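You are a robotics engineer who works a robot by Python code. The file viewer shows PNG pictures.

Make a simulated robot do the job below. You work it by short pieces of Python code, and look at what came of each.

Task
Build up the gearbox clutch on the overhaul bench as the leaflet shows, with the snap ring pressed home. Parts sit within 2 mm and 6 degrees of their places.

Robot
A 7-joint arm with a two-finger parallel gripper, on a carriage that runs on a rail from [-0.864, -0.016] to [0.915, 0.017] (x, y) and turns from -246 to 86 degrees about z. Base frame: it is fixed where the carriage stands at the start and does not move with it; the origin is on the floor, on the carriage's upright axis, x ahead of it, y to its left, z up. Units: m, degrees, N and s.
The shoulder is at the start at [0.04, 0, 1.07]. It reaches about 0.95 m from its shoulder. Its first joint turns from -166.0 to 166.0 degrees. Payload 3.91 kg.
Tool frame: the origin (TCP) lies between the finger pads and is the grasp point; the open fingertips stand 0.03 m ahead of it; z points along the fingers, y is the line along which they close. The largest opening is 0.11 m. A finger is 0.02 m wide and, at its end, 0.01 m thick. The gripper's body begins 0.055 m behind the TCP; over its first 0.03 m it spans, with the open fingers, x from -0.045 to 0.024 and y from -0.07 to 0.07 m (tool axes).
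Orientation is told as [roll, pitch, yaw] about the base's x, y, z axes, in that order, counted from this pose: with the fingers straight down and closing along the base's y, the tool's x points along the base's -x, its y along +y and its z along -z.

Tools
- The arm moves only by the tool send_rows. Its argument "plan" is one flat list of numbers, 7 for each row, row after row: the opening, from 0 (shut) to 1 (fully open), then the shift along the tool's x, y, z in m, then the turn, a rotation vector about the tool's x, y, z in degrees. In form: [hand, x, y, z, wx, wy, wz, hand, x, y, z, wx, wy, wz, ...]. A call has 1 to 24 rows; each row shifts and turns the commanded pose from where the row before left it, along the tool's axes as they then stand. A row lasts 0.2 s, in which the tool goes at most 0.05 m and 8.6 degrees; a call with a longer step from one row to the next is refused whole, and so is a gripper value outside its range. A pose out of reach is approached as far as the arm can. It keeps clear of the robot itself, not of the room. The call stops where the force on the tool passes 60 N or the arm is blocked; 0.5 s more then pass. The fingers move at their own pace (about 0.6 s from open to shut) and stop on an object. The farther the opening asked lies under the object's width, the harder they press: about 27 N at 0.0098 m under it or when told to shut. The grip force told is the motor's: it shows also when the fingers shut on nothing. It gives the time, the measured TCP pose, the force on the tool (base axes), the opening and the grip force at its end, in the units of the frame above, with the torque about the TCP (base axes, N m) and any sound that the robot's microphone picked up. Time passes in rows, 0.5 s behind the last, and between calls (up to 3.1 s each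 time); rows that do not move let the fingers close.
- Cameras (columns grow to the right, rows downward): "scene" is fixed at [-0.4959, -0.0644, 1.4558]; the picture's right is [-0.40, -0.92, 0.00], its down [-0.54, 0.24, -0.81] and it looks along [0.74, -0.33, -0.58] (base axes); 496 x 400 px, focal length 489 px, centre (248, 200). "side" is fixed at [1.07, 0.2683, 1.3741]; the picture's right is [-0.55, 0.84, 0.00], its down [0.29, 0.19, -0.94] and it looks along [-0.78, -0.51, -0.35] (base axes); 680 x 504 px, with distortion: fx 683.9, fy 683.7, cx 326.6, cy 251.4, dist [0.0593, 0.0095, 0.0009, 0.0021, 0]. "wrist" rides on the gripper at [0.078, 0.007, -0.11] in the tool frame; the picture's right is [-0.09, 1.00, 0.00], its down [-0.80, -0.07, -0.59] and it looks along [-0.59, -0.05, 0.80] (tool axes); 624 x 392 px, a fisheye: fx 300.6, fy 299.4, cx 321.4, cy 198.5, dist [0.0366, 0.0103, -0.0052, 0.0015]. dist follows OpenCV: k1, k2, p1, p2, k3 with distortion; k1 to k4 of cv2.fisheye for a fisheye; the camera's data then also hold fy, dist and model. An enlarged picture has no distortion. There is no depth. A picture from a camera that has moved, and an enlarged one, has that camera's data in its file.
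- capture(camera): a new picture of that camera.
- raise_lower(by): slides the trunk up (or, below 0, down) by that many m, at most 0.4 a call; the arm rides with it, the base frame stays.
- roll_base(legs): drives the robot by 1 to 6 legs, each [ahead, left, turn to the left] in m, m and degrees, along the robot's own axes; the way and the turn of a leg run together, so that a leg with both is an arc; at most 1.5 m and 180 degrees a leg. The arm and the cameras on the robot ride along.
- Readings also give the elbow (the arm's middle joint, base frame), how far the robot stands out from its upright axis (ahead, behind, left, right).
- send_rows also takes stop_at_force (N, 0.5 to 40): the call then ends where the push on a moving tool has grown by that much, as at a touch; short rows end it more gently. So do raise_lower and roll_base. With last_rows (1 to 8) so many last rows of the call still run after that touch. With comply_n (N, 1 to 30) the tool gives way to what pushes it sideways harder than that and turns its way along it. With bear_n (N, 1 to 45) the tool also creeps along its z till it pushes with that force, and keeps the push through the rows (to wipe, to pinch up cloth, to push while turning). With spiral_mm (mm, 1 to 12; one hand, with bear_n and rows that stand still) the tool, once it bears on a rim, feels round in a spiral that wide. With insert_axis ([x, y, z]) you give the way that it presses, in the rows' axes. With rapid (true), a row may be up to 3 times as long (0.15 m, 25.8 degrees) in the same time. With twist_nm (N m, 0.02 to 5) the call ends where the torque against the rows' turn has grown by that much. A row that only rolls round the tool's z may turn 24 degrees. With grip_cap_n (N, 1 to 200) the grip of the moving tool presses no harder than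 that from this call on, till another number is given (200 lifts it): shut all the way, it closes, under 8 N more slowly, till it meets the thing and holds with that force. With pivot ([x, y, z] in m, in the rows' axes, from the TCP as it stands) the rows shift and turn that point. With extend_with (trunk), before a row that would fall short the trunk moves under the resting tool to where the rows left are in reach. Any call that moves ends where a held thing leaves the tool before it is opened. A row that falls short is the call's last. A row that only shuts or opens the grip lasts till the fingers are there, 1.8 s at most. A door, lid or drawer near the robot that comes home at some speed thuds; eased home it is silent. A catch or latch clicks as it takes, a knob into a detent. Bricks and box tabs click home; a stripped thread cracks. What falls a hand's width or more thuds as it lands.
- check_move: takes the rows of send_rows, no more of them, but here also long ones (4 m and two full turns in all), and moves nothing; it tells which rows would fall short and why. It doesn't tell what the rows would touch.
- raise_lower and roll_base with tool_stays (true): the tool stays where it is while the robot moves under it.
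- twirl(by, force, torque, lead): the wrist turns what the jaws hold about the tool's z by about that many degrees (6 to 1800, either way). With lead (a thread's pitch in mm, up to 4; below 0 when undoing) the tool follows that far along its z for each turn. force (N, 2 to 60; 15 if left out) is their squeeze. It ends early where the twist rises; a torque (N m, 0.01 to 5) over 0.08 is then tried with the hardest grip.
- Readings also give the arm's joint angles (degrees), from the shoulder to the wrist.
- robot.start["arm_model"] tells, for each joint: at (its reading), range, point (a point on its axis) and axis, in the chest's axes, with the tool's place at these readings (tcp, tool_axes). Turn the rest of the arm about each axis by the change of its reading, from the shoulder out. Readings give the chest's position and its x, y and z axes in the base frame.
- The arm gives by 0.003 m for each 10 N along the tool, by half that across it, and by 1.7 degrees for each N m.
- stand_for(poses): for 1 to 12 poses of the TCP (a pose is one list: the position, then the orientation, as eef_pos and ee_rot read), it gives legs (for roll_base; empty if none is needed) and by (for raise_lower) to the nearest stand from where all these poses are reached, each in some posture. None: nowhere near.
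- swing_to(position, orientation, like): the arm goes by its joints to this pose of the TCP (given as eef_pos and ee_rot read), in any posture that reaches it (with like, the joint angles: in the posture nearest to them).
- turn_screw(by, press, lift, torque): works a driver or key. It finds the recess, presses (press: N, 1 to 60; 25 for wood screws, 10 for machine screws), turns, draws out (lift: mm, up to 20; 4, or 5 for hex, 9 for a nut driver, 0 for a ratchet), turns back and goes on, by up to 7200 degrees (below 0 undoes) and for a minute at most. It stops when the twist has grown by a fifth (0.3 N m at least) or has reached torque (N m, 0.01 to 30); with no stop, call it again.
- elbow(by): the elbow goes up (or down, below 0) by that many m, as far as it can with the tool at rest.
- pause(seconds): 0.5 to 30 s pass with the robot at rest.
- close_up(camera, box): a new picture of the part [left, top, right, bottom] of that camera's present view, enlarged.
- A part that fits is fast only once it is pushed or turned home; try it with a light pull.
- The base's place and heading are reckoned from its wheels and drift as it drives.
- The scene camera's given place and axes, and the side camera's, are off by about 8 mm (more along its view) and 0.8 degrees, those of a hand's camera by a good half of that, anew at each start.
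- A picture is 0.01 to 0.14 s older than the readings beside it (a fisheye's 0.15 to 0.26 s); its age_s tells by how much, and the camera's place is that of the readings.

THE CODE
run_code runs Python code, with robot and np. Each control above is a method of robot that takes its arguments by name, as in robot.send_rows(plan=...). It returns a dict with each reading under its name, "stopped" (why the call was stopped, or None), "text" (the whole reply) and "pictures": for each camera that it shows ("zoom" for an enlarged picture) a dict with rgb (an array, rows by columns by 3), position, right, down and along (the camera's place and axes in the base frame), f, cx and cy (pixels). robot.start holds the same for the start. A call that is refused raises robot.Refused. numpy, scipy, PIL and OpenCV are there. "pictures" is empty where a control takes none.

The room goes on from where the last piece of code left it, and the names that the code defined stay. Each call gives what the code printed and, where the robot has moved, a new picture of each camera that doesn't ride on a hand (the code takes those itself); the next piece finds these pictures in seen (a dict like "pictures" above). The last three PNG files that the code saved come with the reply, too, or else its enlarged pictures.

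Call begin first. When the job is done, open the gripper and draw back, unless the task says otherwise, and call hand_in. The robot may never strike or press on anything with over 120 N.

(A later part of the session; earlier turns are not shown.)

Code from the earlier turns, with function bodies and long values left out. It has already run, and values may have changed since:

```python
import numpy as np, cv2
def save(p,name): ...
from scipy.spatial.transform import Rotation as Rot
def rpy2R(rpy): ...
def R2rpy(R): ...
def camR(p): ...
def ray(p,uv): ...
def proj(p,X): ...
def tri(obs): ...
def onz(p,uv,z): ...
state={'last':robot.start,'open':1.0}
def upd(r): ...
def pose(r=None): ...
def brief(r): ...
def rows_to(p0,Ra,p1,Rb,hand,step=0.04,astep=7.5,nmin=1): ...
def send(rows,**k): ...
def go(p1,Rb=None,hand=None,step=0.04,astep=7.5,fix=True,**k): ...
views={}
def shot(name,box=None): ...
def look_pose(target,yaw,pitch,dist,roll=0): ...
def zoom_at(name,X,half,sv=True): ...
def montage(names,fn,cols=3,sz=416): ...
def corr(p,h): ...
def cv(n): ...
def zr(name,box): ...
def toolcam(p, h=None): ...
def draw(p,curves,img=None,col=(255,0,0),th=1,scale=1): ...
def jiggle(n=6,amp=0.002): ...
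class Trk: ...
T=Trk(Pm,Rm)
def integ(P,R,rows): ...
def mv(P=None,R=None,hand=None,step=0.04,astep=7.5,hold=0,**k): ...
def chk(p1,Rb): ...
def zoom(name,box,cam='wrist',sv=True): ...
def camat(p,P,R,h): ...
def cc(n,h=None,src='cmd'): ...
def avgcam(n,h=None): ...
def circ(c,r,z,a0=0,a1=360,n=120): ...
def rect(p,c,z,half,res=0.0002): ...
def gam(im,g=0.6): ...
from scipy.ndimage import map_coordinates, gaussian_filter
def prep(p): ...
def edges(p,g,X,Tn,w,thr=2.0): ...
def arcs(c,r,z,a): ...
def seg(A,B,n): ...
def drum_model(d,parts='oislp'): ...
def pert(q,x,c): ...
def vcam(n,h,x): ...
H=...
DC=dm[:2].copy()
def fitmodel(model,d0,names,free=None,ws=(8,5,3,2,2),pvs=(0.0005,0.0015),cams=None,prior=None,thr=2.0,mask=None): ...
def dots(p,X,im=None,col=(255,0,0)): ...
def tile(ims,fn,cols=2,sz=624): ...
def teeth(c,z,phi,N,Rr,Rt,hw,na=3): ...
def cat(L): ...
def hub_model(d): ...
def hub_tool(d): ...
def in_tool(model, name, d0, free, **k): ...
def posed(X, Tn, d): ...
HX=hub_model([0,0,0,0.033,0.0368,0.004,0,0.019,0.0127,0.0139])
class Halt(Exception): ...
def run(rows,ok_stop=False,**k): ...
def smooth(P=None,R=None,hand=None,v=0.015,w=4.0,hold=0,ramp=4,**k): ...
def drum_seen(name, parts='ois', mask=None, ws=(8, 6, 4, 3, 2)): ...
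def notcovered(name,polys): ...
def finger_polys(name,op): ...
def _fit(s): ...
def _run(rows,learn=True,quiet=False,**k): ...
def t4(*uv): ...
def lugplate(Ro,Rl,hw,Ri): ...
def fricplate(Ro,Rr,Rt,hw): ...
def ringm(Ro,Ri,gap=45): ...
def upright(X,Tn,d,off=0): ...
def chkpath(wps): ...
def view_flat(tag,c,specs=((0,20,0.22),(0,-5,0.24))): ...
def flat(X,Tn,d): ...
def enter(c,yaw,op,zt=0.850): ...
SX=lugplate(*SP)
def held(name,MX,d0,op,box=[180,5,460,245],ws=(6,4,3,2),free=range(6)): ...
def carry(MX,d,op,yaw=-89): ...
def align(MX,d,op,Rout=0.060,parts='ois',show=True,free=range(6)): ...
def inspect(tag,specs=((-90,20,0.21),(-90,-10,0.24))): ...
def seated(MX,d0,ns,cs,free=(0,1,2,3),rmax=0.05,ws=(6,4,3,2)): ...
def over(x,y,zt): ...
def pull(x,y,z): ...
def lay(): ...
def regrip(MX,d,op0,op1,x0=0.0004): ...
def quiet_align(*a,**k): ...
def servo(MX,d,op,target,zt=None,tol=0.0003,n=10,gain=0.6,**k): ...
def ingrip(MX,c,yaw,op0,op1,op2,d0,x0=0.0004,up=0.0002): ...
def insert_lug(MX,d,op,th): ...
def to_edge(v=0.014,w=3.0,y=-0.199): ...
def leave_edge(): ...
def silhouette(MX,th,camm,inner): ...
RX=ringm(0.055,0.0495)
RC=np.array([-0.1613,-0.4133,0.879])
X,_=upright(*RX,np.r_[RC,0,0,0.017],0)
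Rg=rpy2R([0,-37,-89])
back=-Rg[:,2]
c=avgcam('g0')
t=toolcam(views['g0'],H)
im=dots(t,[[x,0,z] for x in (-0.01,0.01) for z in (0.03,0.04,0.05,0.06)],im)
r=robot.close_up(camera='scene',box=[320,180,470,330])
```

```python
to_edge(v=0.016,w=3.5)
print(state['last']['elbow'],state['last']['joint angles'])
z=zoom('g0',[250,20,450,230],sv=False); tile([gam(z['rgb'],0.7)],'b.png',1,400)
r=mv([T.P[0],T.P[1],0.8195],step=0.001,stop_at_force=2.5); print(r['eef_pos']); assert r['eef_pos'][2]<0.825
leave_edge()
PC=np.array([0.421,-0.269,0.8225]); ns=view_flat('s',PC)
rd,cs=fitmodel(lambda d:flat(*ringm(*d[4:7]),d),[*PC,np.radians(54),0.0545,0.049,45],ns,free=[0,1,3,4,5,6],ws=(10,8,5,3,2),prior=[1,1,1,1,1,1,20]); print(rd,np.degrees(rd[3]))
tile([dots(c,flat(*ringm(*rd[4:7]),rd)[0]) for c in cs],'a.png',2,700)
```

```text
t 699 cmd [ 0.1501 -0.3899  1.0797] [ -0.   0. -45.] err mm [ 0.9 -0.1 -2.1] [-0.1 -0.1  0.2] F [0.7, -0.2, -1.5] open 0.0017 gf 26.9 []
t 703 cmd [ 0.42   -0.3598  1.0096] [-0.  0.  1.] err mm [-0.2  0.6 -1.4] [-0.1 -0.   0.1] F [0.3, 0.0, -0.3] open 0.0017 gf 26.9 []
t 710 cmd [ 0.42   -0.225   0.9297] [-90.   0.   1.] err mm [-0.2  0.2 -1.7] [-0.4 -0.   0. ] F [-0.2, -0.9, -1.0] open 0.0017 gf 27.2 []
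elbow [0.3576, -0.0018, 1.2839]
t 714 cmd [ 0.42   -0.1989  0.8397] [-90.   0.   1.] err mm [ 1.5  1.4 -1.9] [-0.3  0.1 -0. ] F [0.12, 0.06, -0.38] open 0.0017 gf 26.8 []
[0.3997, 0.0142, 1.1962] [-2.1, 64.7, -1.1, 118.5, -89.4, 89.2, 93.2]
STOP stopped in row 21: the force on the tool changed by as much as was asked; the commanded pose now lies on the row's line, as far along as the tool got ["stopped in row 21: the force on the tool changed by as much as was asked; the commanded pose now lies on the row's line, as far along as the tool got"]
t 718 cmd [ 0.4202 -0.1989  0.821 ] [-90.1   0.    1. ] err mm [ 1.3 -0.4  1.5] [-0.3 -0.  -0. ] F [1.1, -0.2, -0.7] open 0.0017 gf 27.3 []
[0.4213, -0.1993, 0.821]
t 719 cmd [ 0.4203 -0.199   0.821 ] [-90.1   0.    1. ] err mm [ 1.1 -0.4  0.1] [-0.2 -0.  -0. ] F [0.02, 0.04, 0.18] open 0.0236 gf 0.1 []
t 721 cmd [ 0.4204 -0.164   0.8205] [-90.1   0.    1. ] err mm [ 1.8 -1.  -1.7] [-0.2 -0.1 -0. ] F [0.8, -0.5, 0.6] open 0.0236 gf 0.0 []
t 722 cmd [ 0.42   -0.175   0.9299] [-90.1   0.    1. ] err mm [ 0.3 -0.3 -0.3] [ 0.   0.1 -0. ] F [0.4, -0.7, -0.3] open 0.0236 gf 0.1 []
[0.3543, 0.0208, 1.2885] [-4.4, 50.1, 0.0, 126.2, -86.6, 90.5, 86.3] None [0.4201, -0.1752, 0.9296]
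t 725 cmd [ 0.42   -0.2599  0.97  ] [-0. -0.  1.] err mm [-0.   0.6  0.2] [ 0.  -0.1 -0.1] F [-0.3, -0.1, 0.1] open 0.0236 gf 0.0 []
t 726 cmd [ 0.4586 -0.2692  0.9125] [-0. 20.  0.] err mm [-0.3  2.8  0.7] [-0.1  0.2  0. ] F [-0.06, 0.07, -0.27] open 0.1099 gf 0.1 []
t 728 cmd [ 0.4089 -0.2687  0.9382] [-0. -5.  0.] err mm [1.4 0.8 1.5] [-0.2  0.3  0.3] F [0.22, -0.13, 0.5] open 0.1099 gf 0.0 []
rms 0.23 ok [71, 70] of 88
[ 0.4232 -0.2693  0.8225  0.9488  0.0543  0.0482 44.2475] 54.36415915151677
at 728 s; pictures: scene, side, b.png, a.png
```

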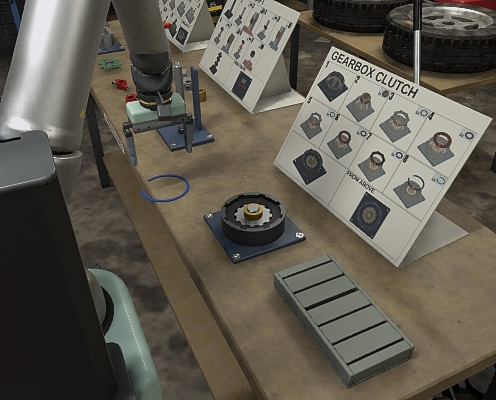

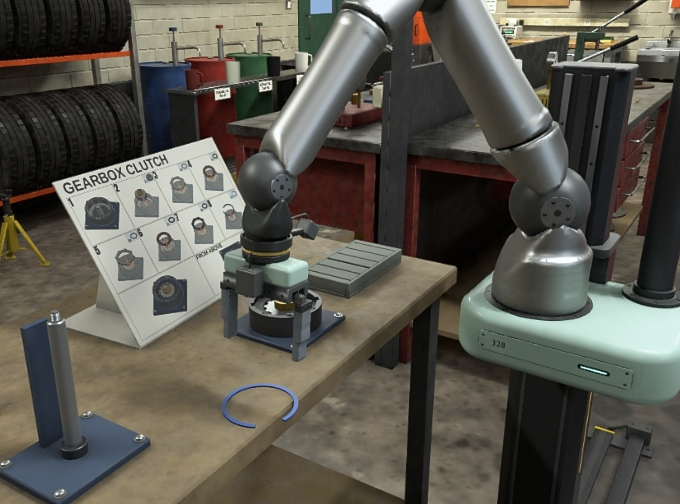

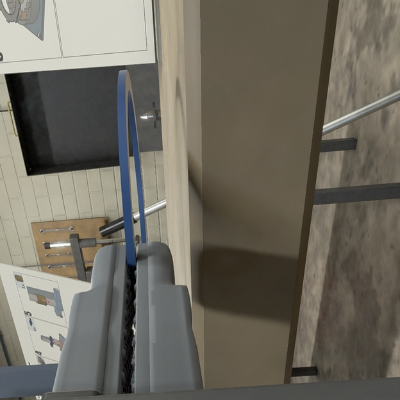

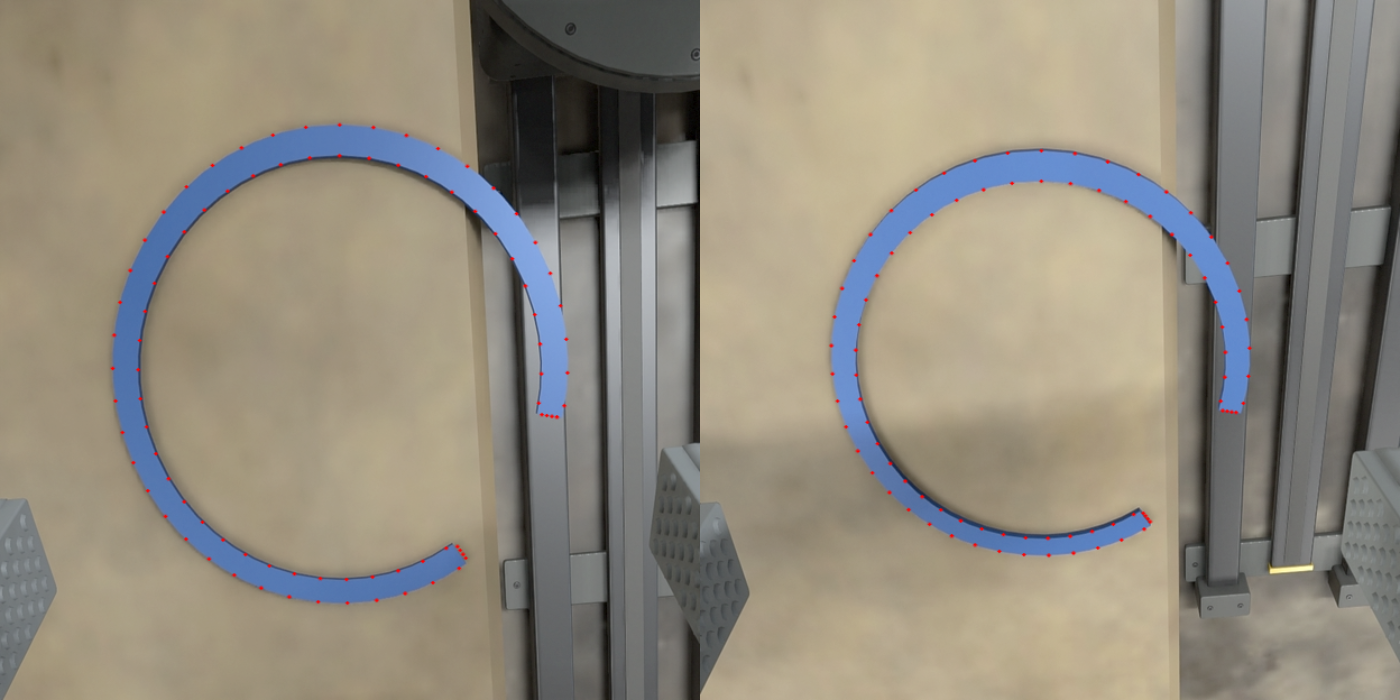

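```python
RP=rd[4:7].copy(); RX=ringm(*RP)
d,op=ingrip(RX,rd,54.4,0.064,0.071,0.084,[0,0,0.0277,0,0,0],up=0.0001)
```

```text
t 730 cmd [ 0.4232 -0.2694  0.9   ] [ 0.   0.  54.4] err mm [ 0.3 -0.3 -0.2] [ 0.   0.2 -0. ] F [0.0, 0.5, -0.9] open 0.0635 gf 0.0 []
t 731 cmd [ 0.4232 -0.2693  0.8561] [ 0.   0.  54.4] err mm [0.1 0.1 1.1] [-0.   0.1 -0.3] F [0.15, -0.05, -0.07] open 0.0635 gf 0.0 []
STOP stopped in row 12: the force on the tool changed by as much as was asked; the commanded pose now lies on the row's line, as far along as the tool got ["stopped in row 12: the force on the tool changed by as much as was asked; the commanded pose now lies on the row's line, as far along as the tool got"]
t 734 cmd [ 0.4232 -0.2693  0.8523] [ 0.   0.  54.4] err mm [0.5 0.2 5.3] [-0.1  0.  -0.3] F [0.3, -0.7, -0.3] open 0.0635 gf 0.0 []
rms 0.10 ok [49] of 88
held: mm [ 0.53  0.04 27.31] deg [ 0.06 -0.   -0.2 ]
t 740 cmd [ 0.4233 -0.2693  0.8524] [ 0.   0.  54.3] err mm [ 0.5  0.3 -0.1] [-0.1  0.  -0.2] F [-0.12, 0.07, -0.1] open 0.0758 gf 0.1 []
rms 0.11 ok [52] of 88
held: mm [ 0.43  0.01 27.09] deg [ 0.1  -0.    0.68]
[-0.02, -0.08, -0.13] 0.0758
rms 4.01 ok [47] of 88
held: mm [ 2125103.33   260776.45 -4813730.53] deg [ 5.2704e+07 -3.9867e+06  2.7369e+08]
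Traceback (most recent call last):
  File "code74", line 3, in <module>
    d,op=ingrip(RX,rd,54.4,0.064,0.071,0.084,[0,0,0.0277,0,0,0],up=0.0001)
         ~~~~~~^^^^^^^^^^^^^^^^^^^^^^^^^^^^^^^^^^^^^^^^^^^^^^^^^^^^^^^^^^^
  File "code57", line 13, in ingrip
    d,c=held('g2',MX,d,op); assert abs(d[2]-z0)<0.0003
                                   ^^^^^^^^^^^^^^^^^^^
AssertionError
at 744 s; pictures: scene, side, 768_zoom.png, 770_zoom.png, 773_zoom.png
```

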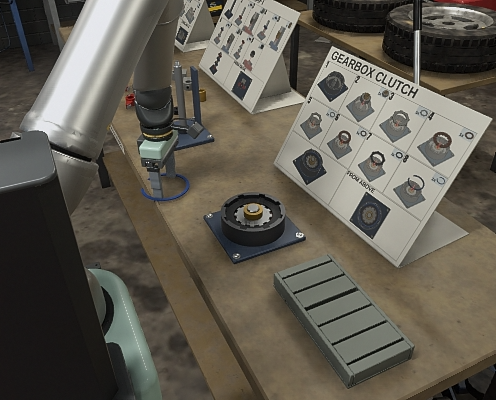

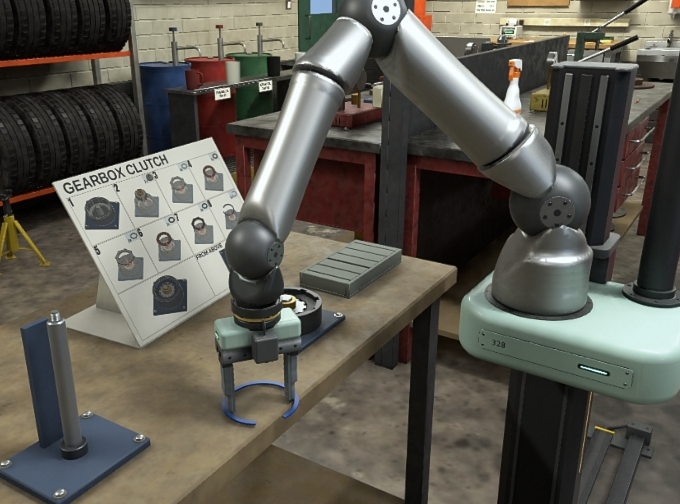

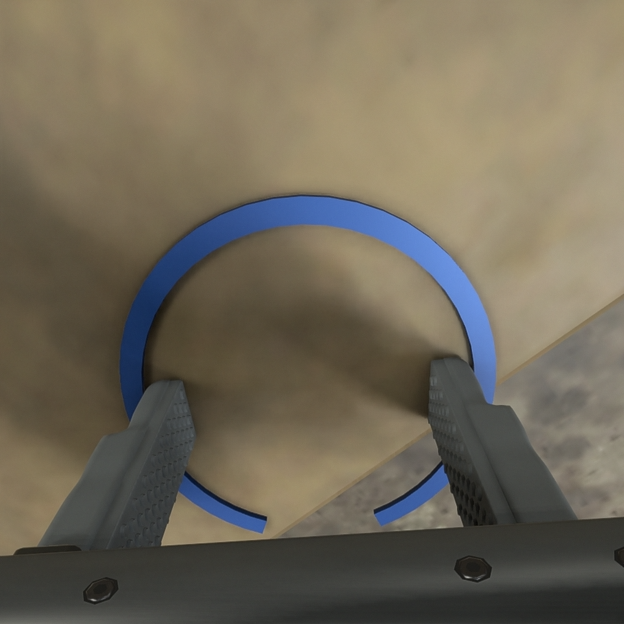

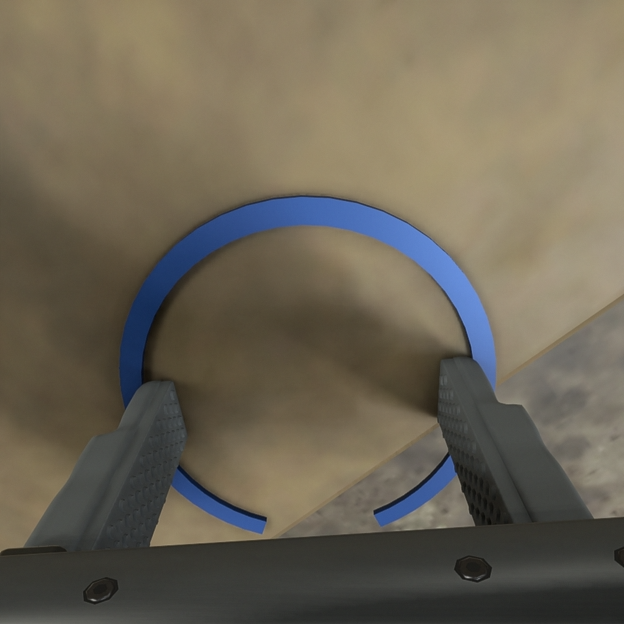

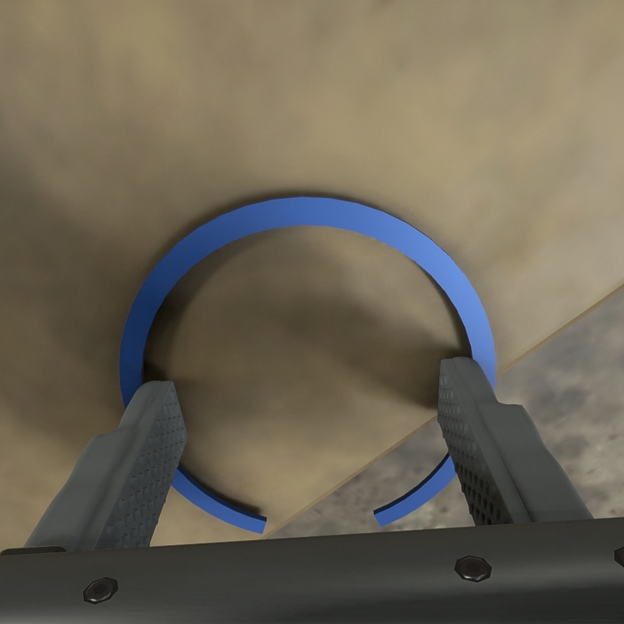

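```python
_fp=finger_polys
def finger_polys(name,op):
    o=_fp(name,op)[:4]; t=toolcam(views[name],H)
    # body edge as it really shows in the picture
    o.append(proj(t,[[x,y,-0.055] for x in (-0.04,0.0205) for y in (-0.06,0.06)])); return o
op=0.0758
_held=held
def held(name,MX,d0,op,box=[180,5,460,245],ws=(6,4,3,2),free=range(6)):
    zoom(name,box,sv=False)
    d,c=in_tool(lambda d:posed(*MX,d),name,d0,free,ws=ws,mask=notcovered(name,finger_polys(name,op)),prior=[0.002]*3+[0.02]*3)
    print('held: mm',(d[:3]*1000).round(2),'deg',np.degrees(d[3:]).round(2)); return d,c[0]
d,c=held('g2',RX,[0.0004,0,0.0272,0,0,0],op)
tile([dots(c,posed(*RX,d)[0])],'b.png',1,600)
assert abs(d[2]-0.0272)<0.0006
d=carry(RX,d,op,yaw=1.0)
d,Pw,ang,c=align(RX,d,op,Rout=0.0545,parts='oisp')
```

```text
rms 0.11 ok [51] of 88
held: mm [ 0.42  0.01 27.17] deg [ 0.09 -0.12  0.65]
t 750 cmd [ 0.3649 -0.3865  0.8575] [ 0.   0.  54.3] err mm [-0.8  1.4 -2.3] [ 0.   0.1 -0.2] F [-0.7, 0.6, 0.1] open 0.0758 gf 0.0 []
rms 0.12 ok [53] of 88
held: mm [ 0.39  0.03 27.19] deg [ 0.15 -0.11 -0.07]
t 754 cmd [ 0.35   -0.3866  0.9129] [ 0.   0.  54.3] err mm [-0.2 -0.1 -0.7] [-0.1  0.  -0.2] F [0.6, -0.9, -0.2] open 0.0758 gf 0.0 []
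rms 0.16 ok [53] of 88
held: mm [ 0.44  0.03 27.19] deg [ 0.15 -0.22 -0.13]
t 760 cmd [ 0.2026 -0.3866  0.9125] [ 0. -0.  1.] err mm [-1.7 -0.4 -3.4] [-0.1 -0.2  0.2] F [0.04, 0.45, -0.7] open 0.0758 gf 0.1 []
rms 0.23 ok [53] of 88
held: mm [ 0.39  0.01 27.09] deg [ 0.14 -0.02  0.42]
rms 0.21 ok [49] of 88
held: mm [ 0.41  0.02 27.07] deg [ 0.18 -0.01  0.59]
rms 0.11 ok [74] of 224
tool [ 0.2016 -0.3875  0.9105] [-0.03 -0.07  1.08] plate off mm [-1.56 -0.91] top z 0.8835 ang 0.49 tilt [-0.09  0.21]
at 760 s; pictures: scene, side, b.png, a.png
```

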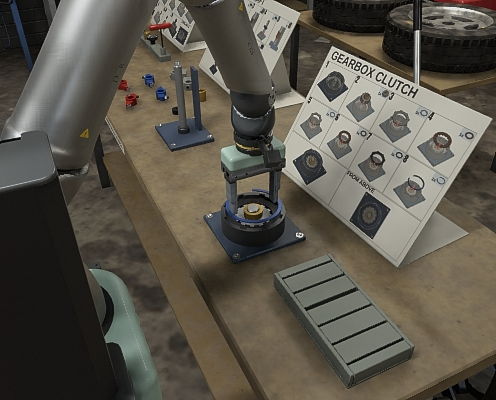

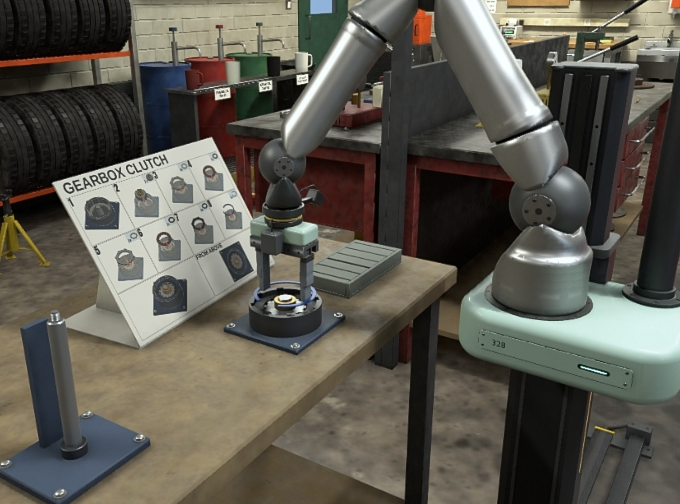

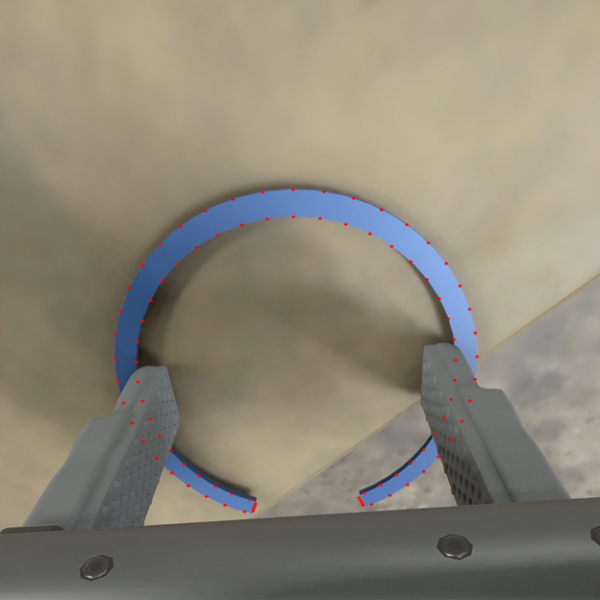

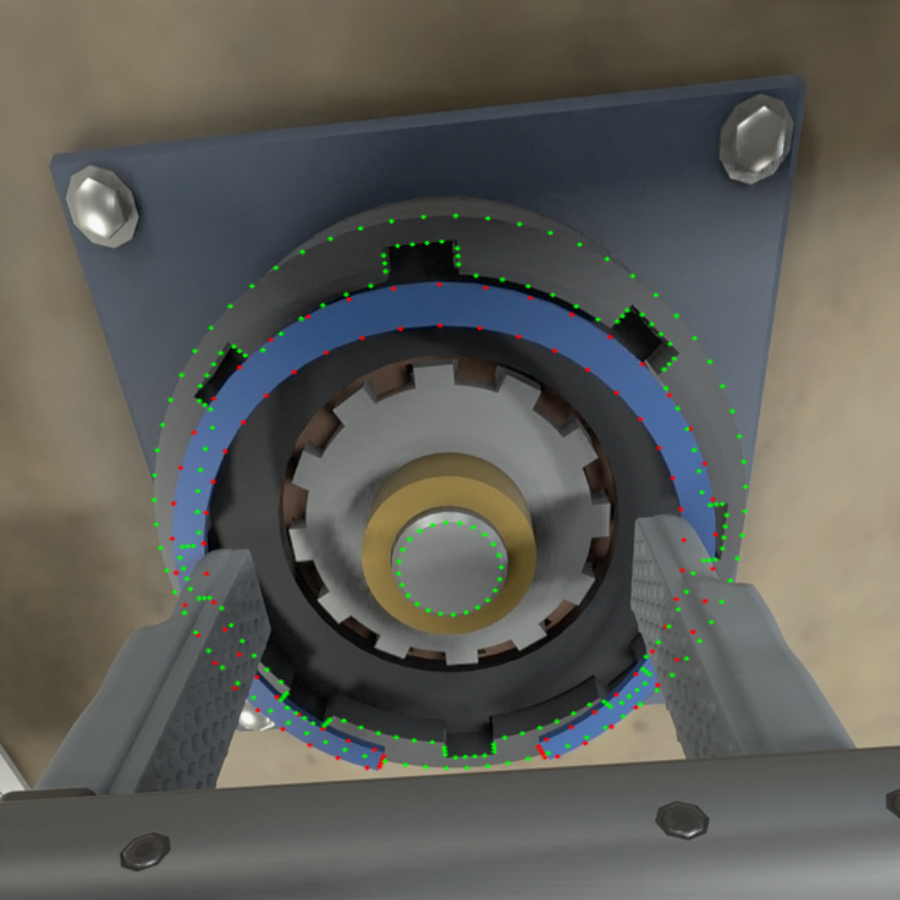

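```python
mv(T.P+np.r_[DC-Pw[:2],0.8722-Pw[2]],[0,0,1.2],step=0.002,hold=2)
d,Pw,ang,ok=servo(RX,d,op,DC,tol=0.0004,n=8,gain=0.5,Rout=0.0545,parts='oisp')
r=mv([T.P[0],T.P[1],0.8870],step=0.0007,stop_at_force=2.5); print(r['text'])
d,Pw,ang,c=align(RX,d,op,Rout=0.0,parts='oisp')
```

```text
t 764 cmd [ 0.2041 -0.3858  0.9011] [-0.  -0.   1.2] err mm [-1.4 -0.5 -0.6] [-0.1 -0.2 -0. ] F [-0.21, 0.14, -0.22] open 0.0758 gf 0.1 []
 err [ 0.27 -0.31] z 0.8727 ang 0.55 F [-0.21, 0.14, -0.22]
 err [-0.88  0.29] z 0.8716 ang 0.61 F [-0.07, 0.17, -0.64]
 err [-0.4   0.01] z 0.8721 ang 0.59 F [-0.32, -0.07, -0.03]
 err [-0.38 -0.03] z 0.8721 ang 0.55 F [0.58, -0.4, -0.44]
STOP stopped in row 7: the force on the tool changed by as much as was asked; the commanded pose now lies on the row's line, as far along as the tool got ["stopped in row 7: the force on the tool changed by as much as was asked; the commanded pose now lies on the row's line, as far along as the tool got"]
t 770 cmd [ 0.2036 -0.3858  0.897 ] [-0.  -0.   1.2] err mm [-0.3 -0.6 10. ] [-0.1 -0.2  0. ] F [0.1, 0.3, -0.2] open 0.0759 gf 0.1 []
time_s: 770.1
eef_pos: [0.2033, -0.3864, 0.897]
ee_rot: [-0.1, -0.2, 1.2]
force: [0.1, 0.3, -0.2]
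moment: [-0.01, 0.02, 0.0]
opening: 0.0759
gripper_force: 0.1
joint angles: [87.5, 28.8, 23.9, 122.8, -21.4, 32.2, -49.1]
elbow: [0.0644, -0.2099, 1.3853]
joints allow a turn about the tool's z of: [300.0, -160.0]
trunk travel left (down, up): [-0.516, 0.074]
robot x, y, heading: [0.0035, -0.0006, -0.0]
stands out: [1.128, 1.076, 0.22, 0.447]
chest position: [-0.0001, -0.0011, 1.0716]
chest axes: [[1.0, 0.0, 0.0], [0.0, 1.0, 0.0], [0.0, 0.0, 1.0]]
stopped in row 7: the force on the tool changed by as much as was asked; the commanded pose now lies on the row's line, as far along as the tool got
rms 0.21 ok [53] of 88
held: mm [ 0.34  0.02 27.09] deg [ 0.15 -0.15  0.57]
rms 0.17 ok [127] of 224
tool [ 0.203  -0.3875  0.8966] [-0.06 -0.14  1.1 ] plate off mm [ 0.01 -0.96] top z 0.8695 ang 0.54 tilt [-0.3  0.2]
at 770 s; pictures: scene, side, a.png
```

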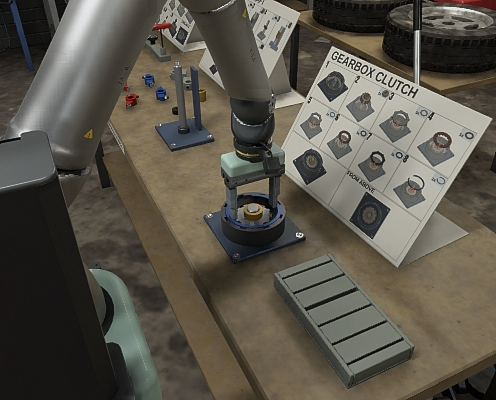

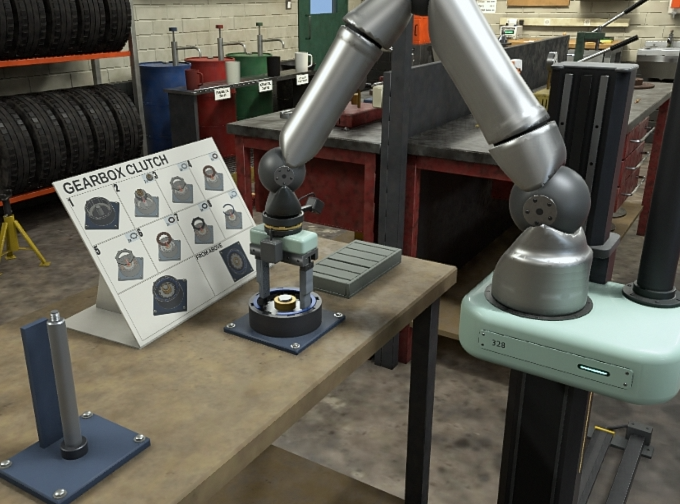

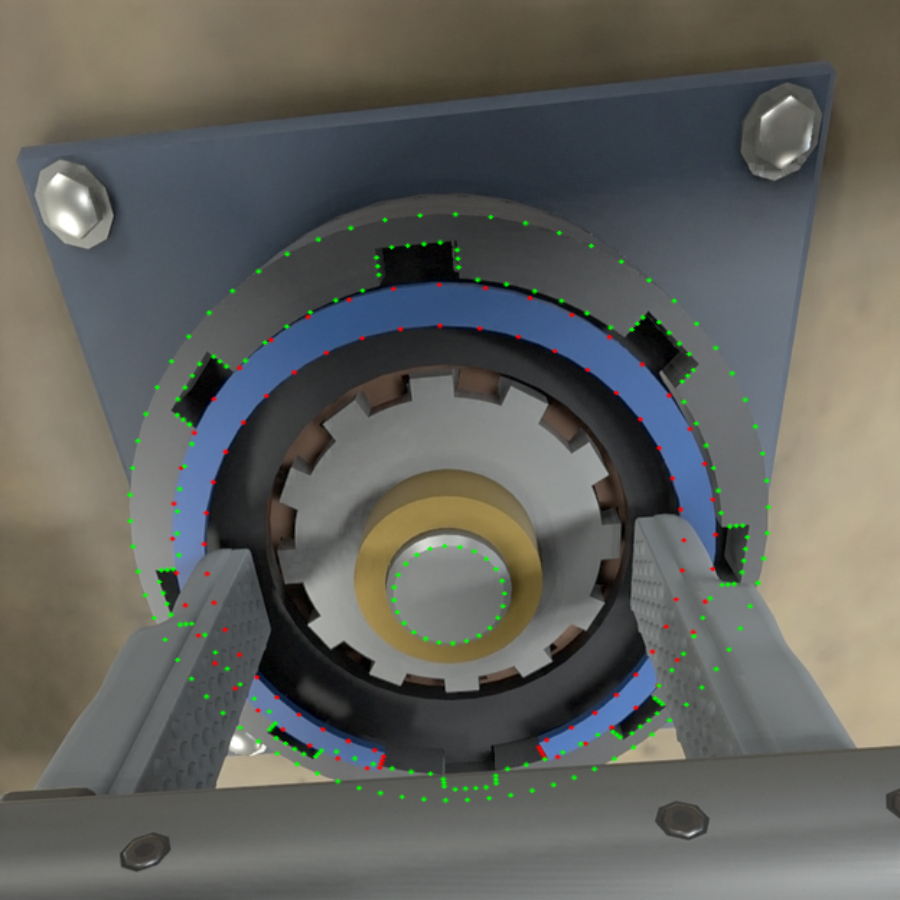

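```python
mv(T.P+[0,0.0006,0.001],hold=2)
d,Pw,ang,ok=servo(RX,d,op,DC,zt=0.8705,tol=0.00035,n=10,gain=0.4,Rout=0.0,parts='oisp')
r=mv([T.P[0],T.P[1],0.8870],step=0.0007,stop_at_force=2.5); print(r['eef_pos'],r['force'])
d,Pw,ang,c=align(RX,d,op,Rout=0.0,parts='oisp')
```

```text
t 773 cmd [ 0.2036 -0.3852  0.8985] [-0.  -0.1  1.2] err mm [0.7 0.2 1. ] [-0.1 -0.2  0. ] F [0.05, -0.14, -0.31] open 0.0759 gf 0.1 []
 err [-0.83 -0.96] z 0.8705 ang 0.64 F [0.05, -0.14, -0.31]
 err [-0.82 -0.84] z 0.8705 ang 0.60 F [-0.01, -0.1, -0.38]
 err [ 0.44 -0.3 ] z 0.8702 ang 0.59 F [0.29, -0.07, -0.28]
 err [ 0.41 -0.31] z 0.8702 ang 0.61 F [0.22, -0.09, -0.34]
 err [ 0.41 -0.28] z 0.8701 ang 0.64 F [-0.15, -0.19, -0.38]
 err [ 0.4  -0.27] z 0.8701 ang 0.65 F [0.05, 0.38, -0.14]
 err [ 0.42 -0.27] z 0.8713 ang 0.57 F [0.48, 0.06, -0.58]
 err [-0.64  0.23] z 0.8698 ang 0.65 F [0.28, -0.1, -0.31]
 err [-0.53  0.12] z 0.8700 ang 0.61 F [0.03, -0.23, -0.72]
 err [-0.48  0.05] z 0.8708 ang 0.57 F [0.25, 0.02, -0.17]
STOP stopped in row 5: the force on the tool changed by as much as was asked; the commanded pose now lies on the row's line, as far along as the tool got ["stopped in row 5: the force on the tool changed by as much as was asked; the commanded pose now lies on the row's line, as far along as the tool got"]
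t 787 cmd [ 0.2031 -0.3864  0.8966] [-0.  -0.1  1.2] err mm [-0.1 -0.6  9.6] [-0.1 -0.2  0. ] F [1.4, 0.6, 0.0] open 0.0759 gf 0.0 []
[0.203, -0.3869, 0.8966] [1.4, 0.6, 0.0]
rms 0.16 ok [54] of 88
held: mm [ 0.25  0.01 27.11] deg [ 0.15 -0.13  0.53]
rms 0.20 ok [118] of 224
tool [ 0.2024 -0.387   0.8962] [-0.05 -0.12  1.14] plate off mm [-0.56 -0.4 ] top z 0.8691 ang 0.61 tilt [-0.26  0.2 ]
at 787 s; pictures: scene, side, a.png
```

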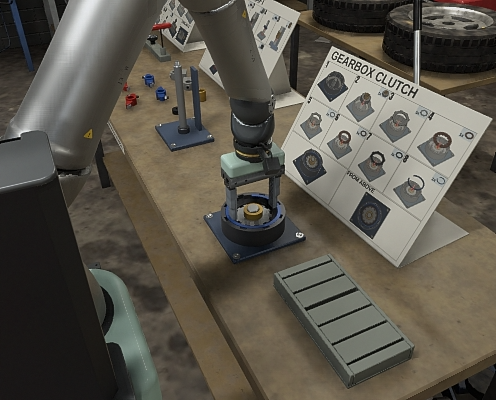

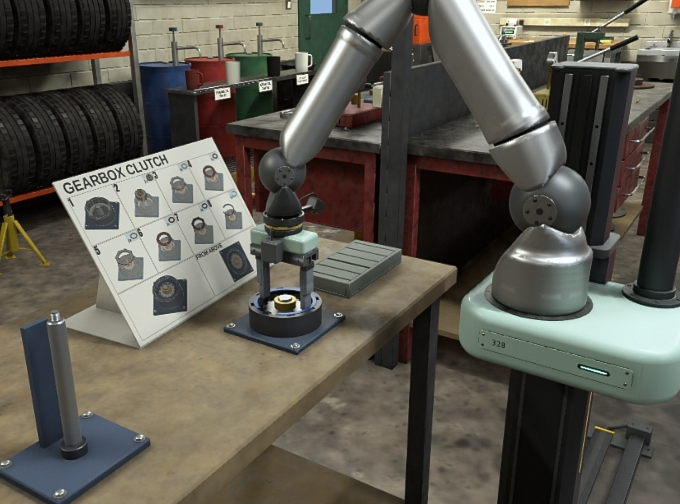

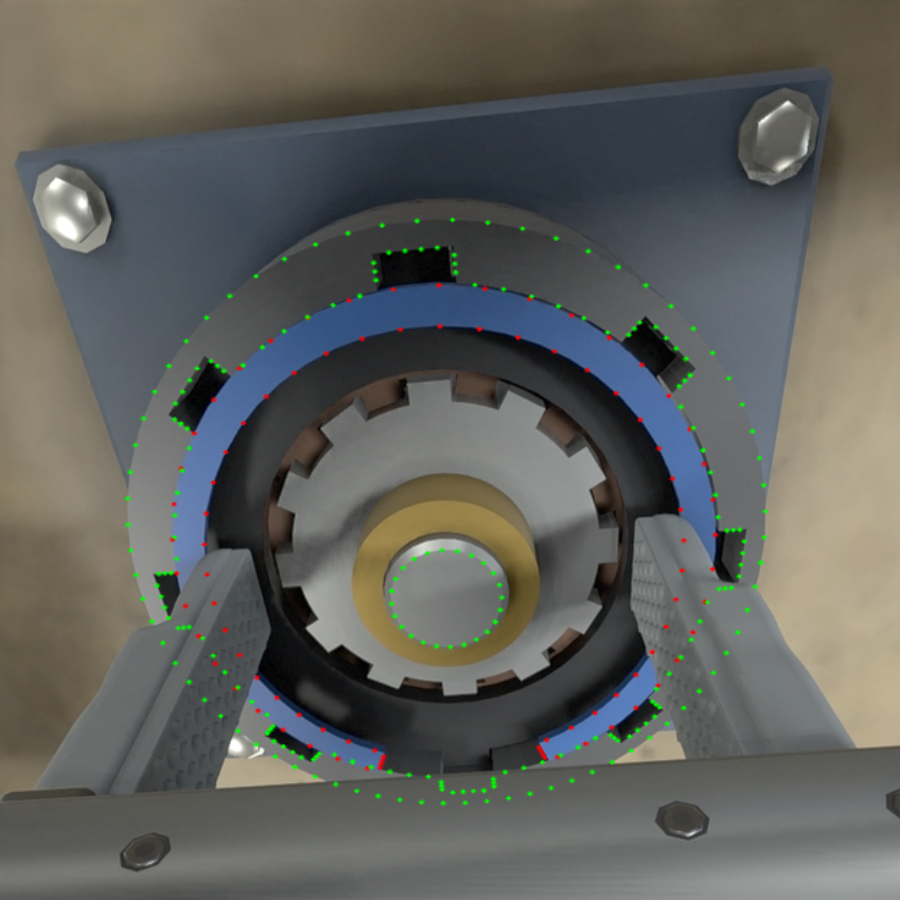

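```python
r=mv([T.P[0]+0.0003,T.P[1]+0.0003,0.8865],step=0.0005,stop_at_force=10); print(r['text'])
d,Pw,ang,c=align(RX,d,op,Rout=0.0,parts='oisp')
```

```text
STOP stopped in row 21: the force on the tool changed by as much as was asked; the commanded pose now lies on the row's line, as far along as the tool got ['heard: snap', "stopped in row 21: the force on the tool changed by as much as was asked; the commanded pose now lies on the row's line, as far along as the tool got"]
t 794 cmd [ 0.2033 -0.3862  0.8895] [-0.  -0.1  1.2] err mm [-0.7 -0.4  3. ] [ 0.2  0.1 -0.1] F [0.1, -0.2, -0.8] open 0.0759 gf 0.1 ['heard: snap']
time_s: 794.2
eef_pos: [0.2027, -0.3865, 0.8895]
ee_rot: [0.2, 0.0, 1.1]
force: [0.1, -0.2, -0.8]
moment: [0.04, 0.04, -0.02]
opening: 0.0759
gripper_force: 0.1
joint angles: [86.9, 29.6, 23.1, 122.9, -21.8, 31.5, -48.7]
elbow: [0.0664, -0.2172, 1.3855]
joints allow a turn about the tool's z of: [300.0, -160.0]
trunk travel left (down, up): [-0.516, 0.074]
robot x, y, heading: [0.0035, -0.0006, -0.0]
stands out: [1.128, 1.076, 0.22, 0.447]
chest position: [-0.0001, -0.0011, 1.0715]
chest axes: [[1.0, 0.0, 0.0], [0.0, 1.0, 0.0], [0.0, 0.0, 1.0]]
heard: snap
stopped in row 21: the force on the tool changed by as much as was asked; the commanded pose now lies on the row's line, as far along as the tool got
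rms 0.16 ok [49] of 88
held: mm [ 0.23  0.   27.13] deg [ 0.1  -0.02  0.52]
rms 0.15 ok [124] of 224
tool [ 0.2027 -0.3866  0.8898] [ 0.1  -0.02  1.09] plate off mm [-0.31  0.02] top z 0.8627 ang 0.58 tilt [-0.04 -0.  ]
at 794 s; pictures: scene, side, a.png
```

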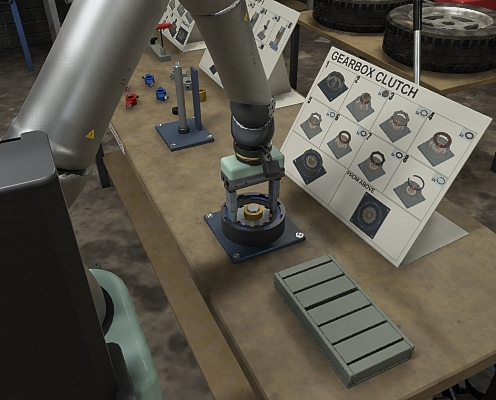

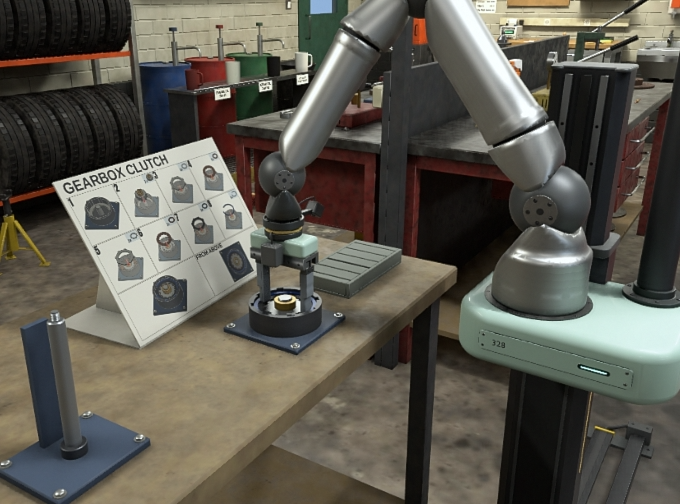

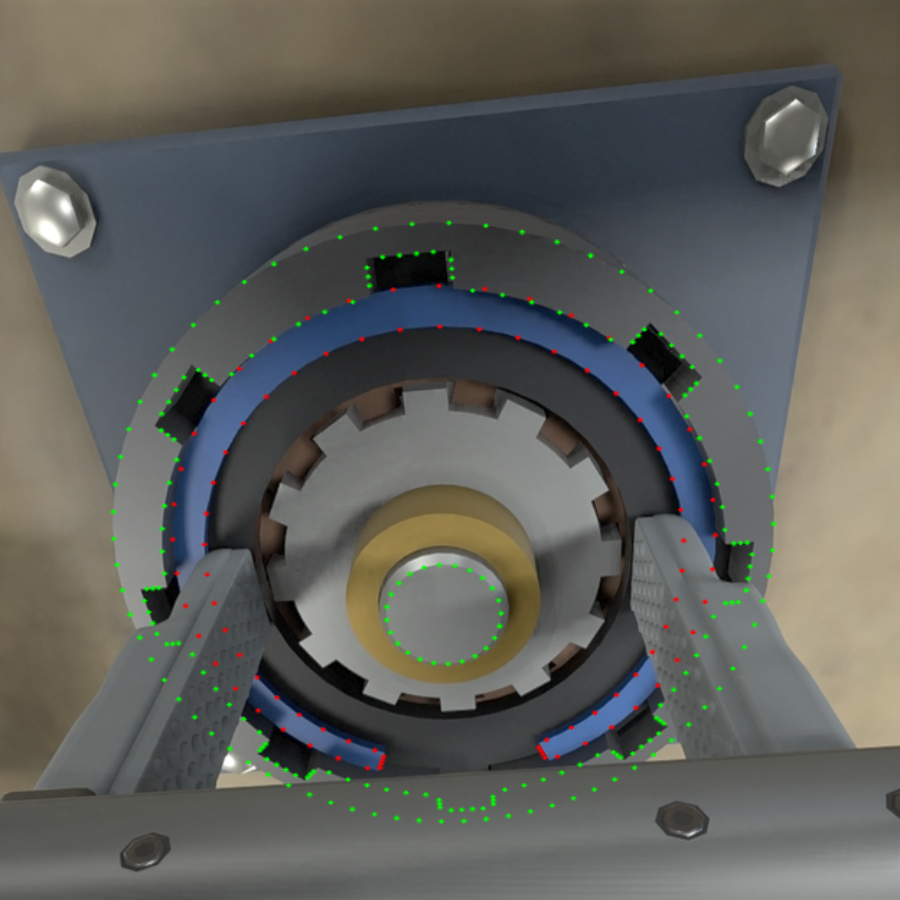

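```python
r=mv(T.P+[0,0,0.003],step=0.0003,stop_at_force=3); print(r['eef_pos'],r['force'])
d,Pw,ang,c=align(RX,d,op,Rout=0.0,parts='oisp',show=False)
```

```text
STOP stopped in row 4: the force on the tool changed by as much as was asked; the commanded pose now lies on the row's line, as far along as the tool got ["stopped in row 4: the force on the tool changed by as much as was asked; the commanded pose now lies on the row's line, as far along as the tool got"]
t 798 cmd [ 0.2032 -0.3862  0.8895] [ 0.  -0.1  1.2] err mm [-0.6 -0.3 -3. ] [ 0.2  0.1 -0.1] F [0.3, -0.4, -0.4] open 0.0759 gf 0.1 []
[0.2027, -0.3865, 0.8895] [0.3, -0.4, -0.4]
rms 0.22 ok [53] of 88
held: mm [ 0.23 -0.01 27.14] deg [ 0.05 -0.    0.25]
rms 0.14 ok [123] of 224
tool [ 0.2027 -0.3866  0.8898] [ 0.11 -0.02  1.1 ] plate off mm [-0.31  0.01] top z 0.8626 ang 0.85 tilt [-0.02 -0.06]
at 798 s; pictures: scene, side, 824_zoom.png
```

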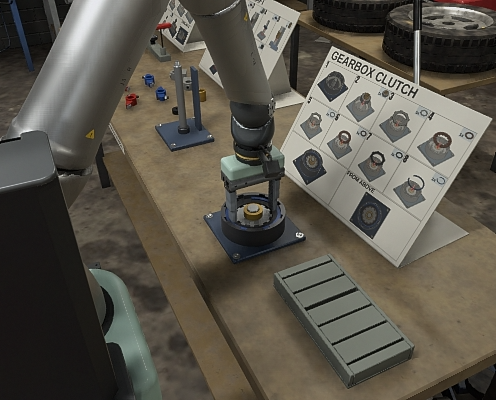

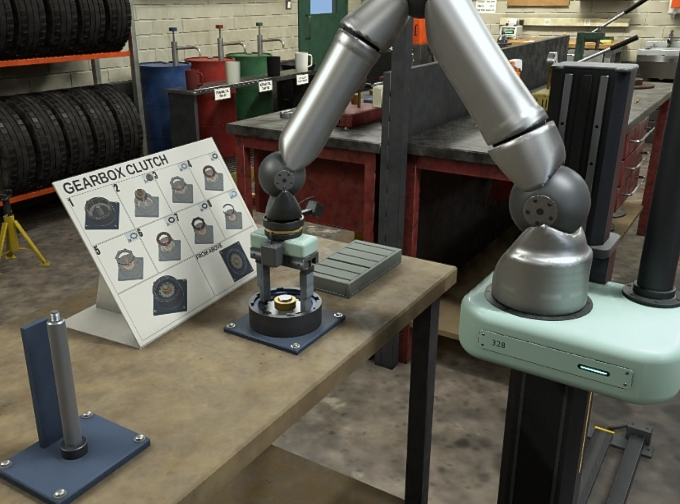

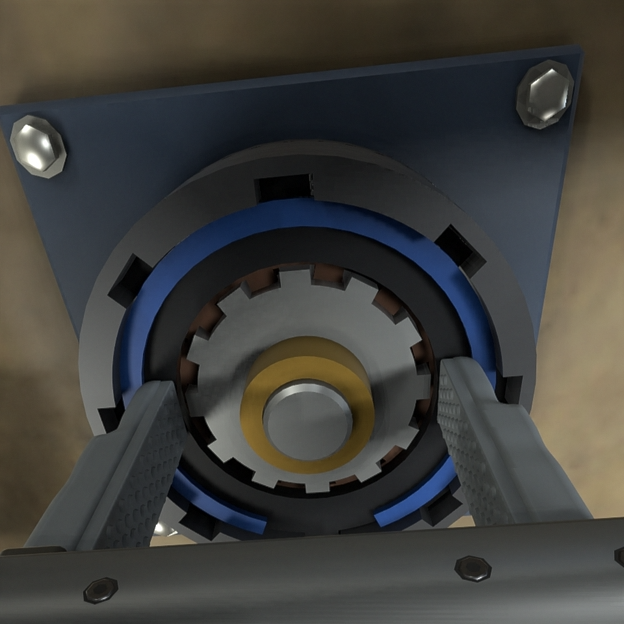

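```python
mv(hand=0.066/0.11,hold=2); mv(T.P+[0,0,0.05],step=0.008)
ns,cs=inspect('i',specs=((0,20,0.21),(0,-10,0.24),(-90,-10,0.24),(-90,45,0.24)))
def tilted(X,Tn,d):
    M=Rot.from_rotvec([d[4],d[5],0]).as_matrix()@Rot.from_euler('z',d[3]).as_matrix(); return X@M.T+d[:3],Tn@M.T
k=np.hypot(RX[0][:,0],RX[0][:,1])<0.0538; RI=(RX[0][k],RX[1][k])
dr,_=fitmodel(lambda d:tilted(*RI,d),[*DC,0.862,0.017,0,0],ns,cams=cs,pvs=(1e-6,1e-6),ws=(4,3,2))
print('ring off',(dr[:2]-DC)*1000,'z',dr[2],'ang/tilt',np.degrees(dr[3:]))
dS=seated(SX,[*DC,0.8592,0.017],ns,cs,free=(0,1,2),ws=(3,2)); dH=seated(HX,[*DC,0.8578,0.017],ns,cs)
tile([gam(c['rgb'],0.65) for c in cs],'a.png',2,620)
```

```text
t 801 cmd [ 0.2032 -0.3863  0.8895] [ 0.  -0.1  1.2] err mm [-0.5 -0.3  0. ] [ 0.2 -0.  -0.1] F [-0.16, 0.23, 0.08] open 0.0662 gf 0.1 []
t 802 cmd [ 0.2031 -0.3863  0.9394] [ 0.  -0.1  1.2] err mm [-1.3 -0.2 -0.4] [ 0.2  0.1 -0.1] F [0.2, 0.7, -0.1] open 0.0662 gf 0.1 []
rms 0.15 ok [200] of 224
rms 0.19 ok [196] of 224
rms 0.18 ok [192] of 224
rms 0.16 ok [200] of 224
rms 0.28 ok [40, 40, 37, 31] of 48
ring off [-0.1819  0.0712] z 0.8623261905505119 ang/tilt [ 0.9271 -0.167  -0.2917]
rms 0.18 ok [32, 30, 28, 32] of 36
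off mm [-0.27 -0.32] top z 0.8586 ang 0.97
rms 0.25 ok [161, 148, 143, 142] of 192
off mm [-0.13 -0.17] top z 0.8577 ang 1.09
at 811 s; pictures: scene, side, a.png
```

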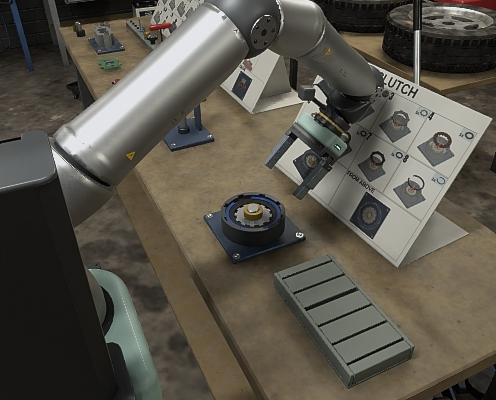

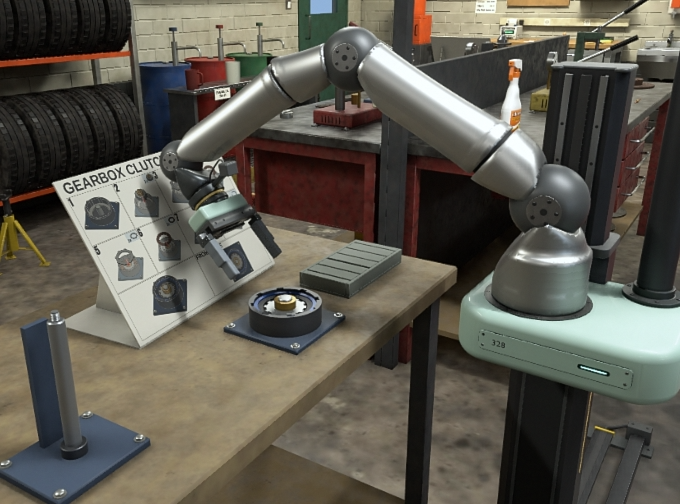

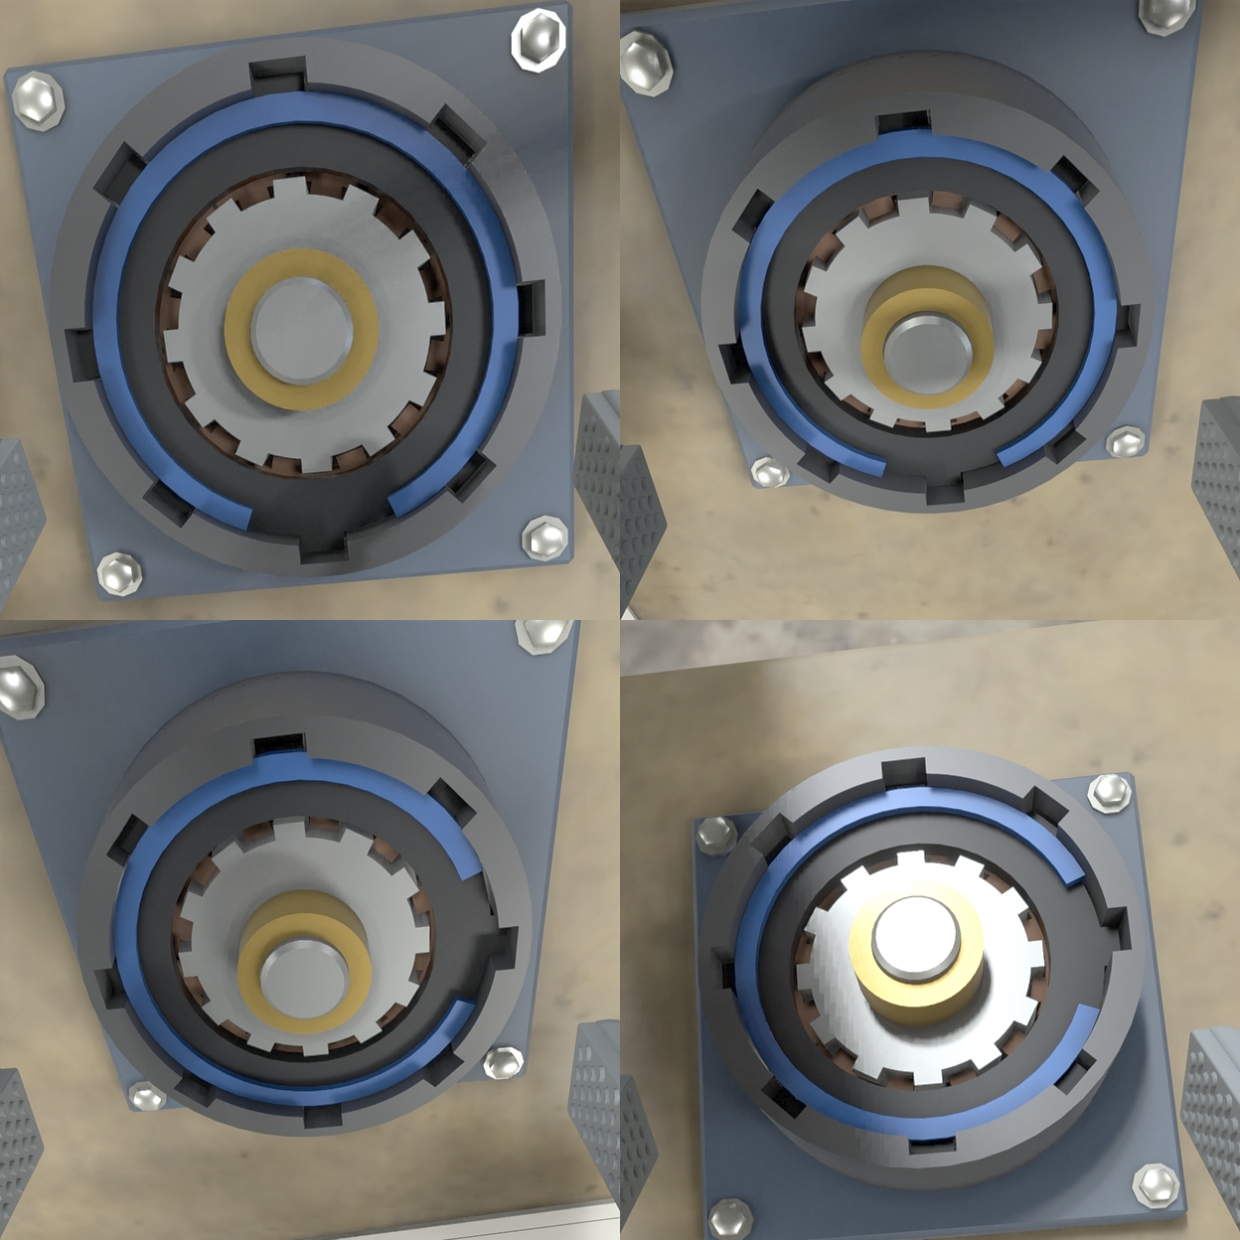

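```python
mv([0.205,-0.38,1.03],[0,10,-90],hand=1.0,step=0.02,astep=5)
mv([0.40,-0.22,1.17],[0,0,0],step=0.03,astep=6,hold=2)
r=upd(robot.pause(seconds=2))
ims=[]
for cam in ('scene','side'):
    a=np.asarray(robot.start['pictures'][cam]['rgb'],float); b=np.asarray(robot.capture(camera=cam)['pictures'][cam]['rgb'],float)
    ims.append(np.clip(np.abs(gaussian_filter(a-b,(1,1,0)))*4,0,255).astype(np.uint8))
tile(ims,'b.png',2,620)
r=robot.close_up(camera='side',box=[220,270,350,360]); save(r['pictures']['zoom'],'a.png')
```

```text
t 813 cmd [ 0.205  -0.38    1.0299] [ -0.  10. -90.] err mm [-0.2 -0.4 -0.7] [0.  0.1 0. ] F [0.9, 0.3, 0.0] open 0.11 gf 0.1 []
t 816 cmd [ 0.4002 -0.2201  1.1699] [ 0.  0. -0.] err mm [ 1.5 -0.  -0.6] [ 0.2  0.1 -0.1] F [-0.25, 0.28, 0.15] open 0.11 gf 0.1 []
at 818 s; pictures: scene, side, b.png, a.png
```

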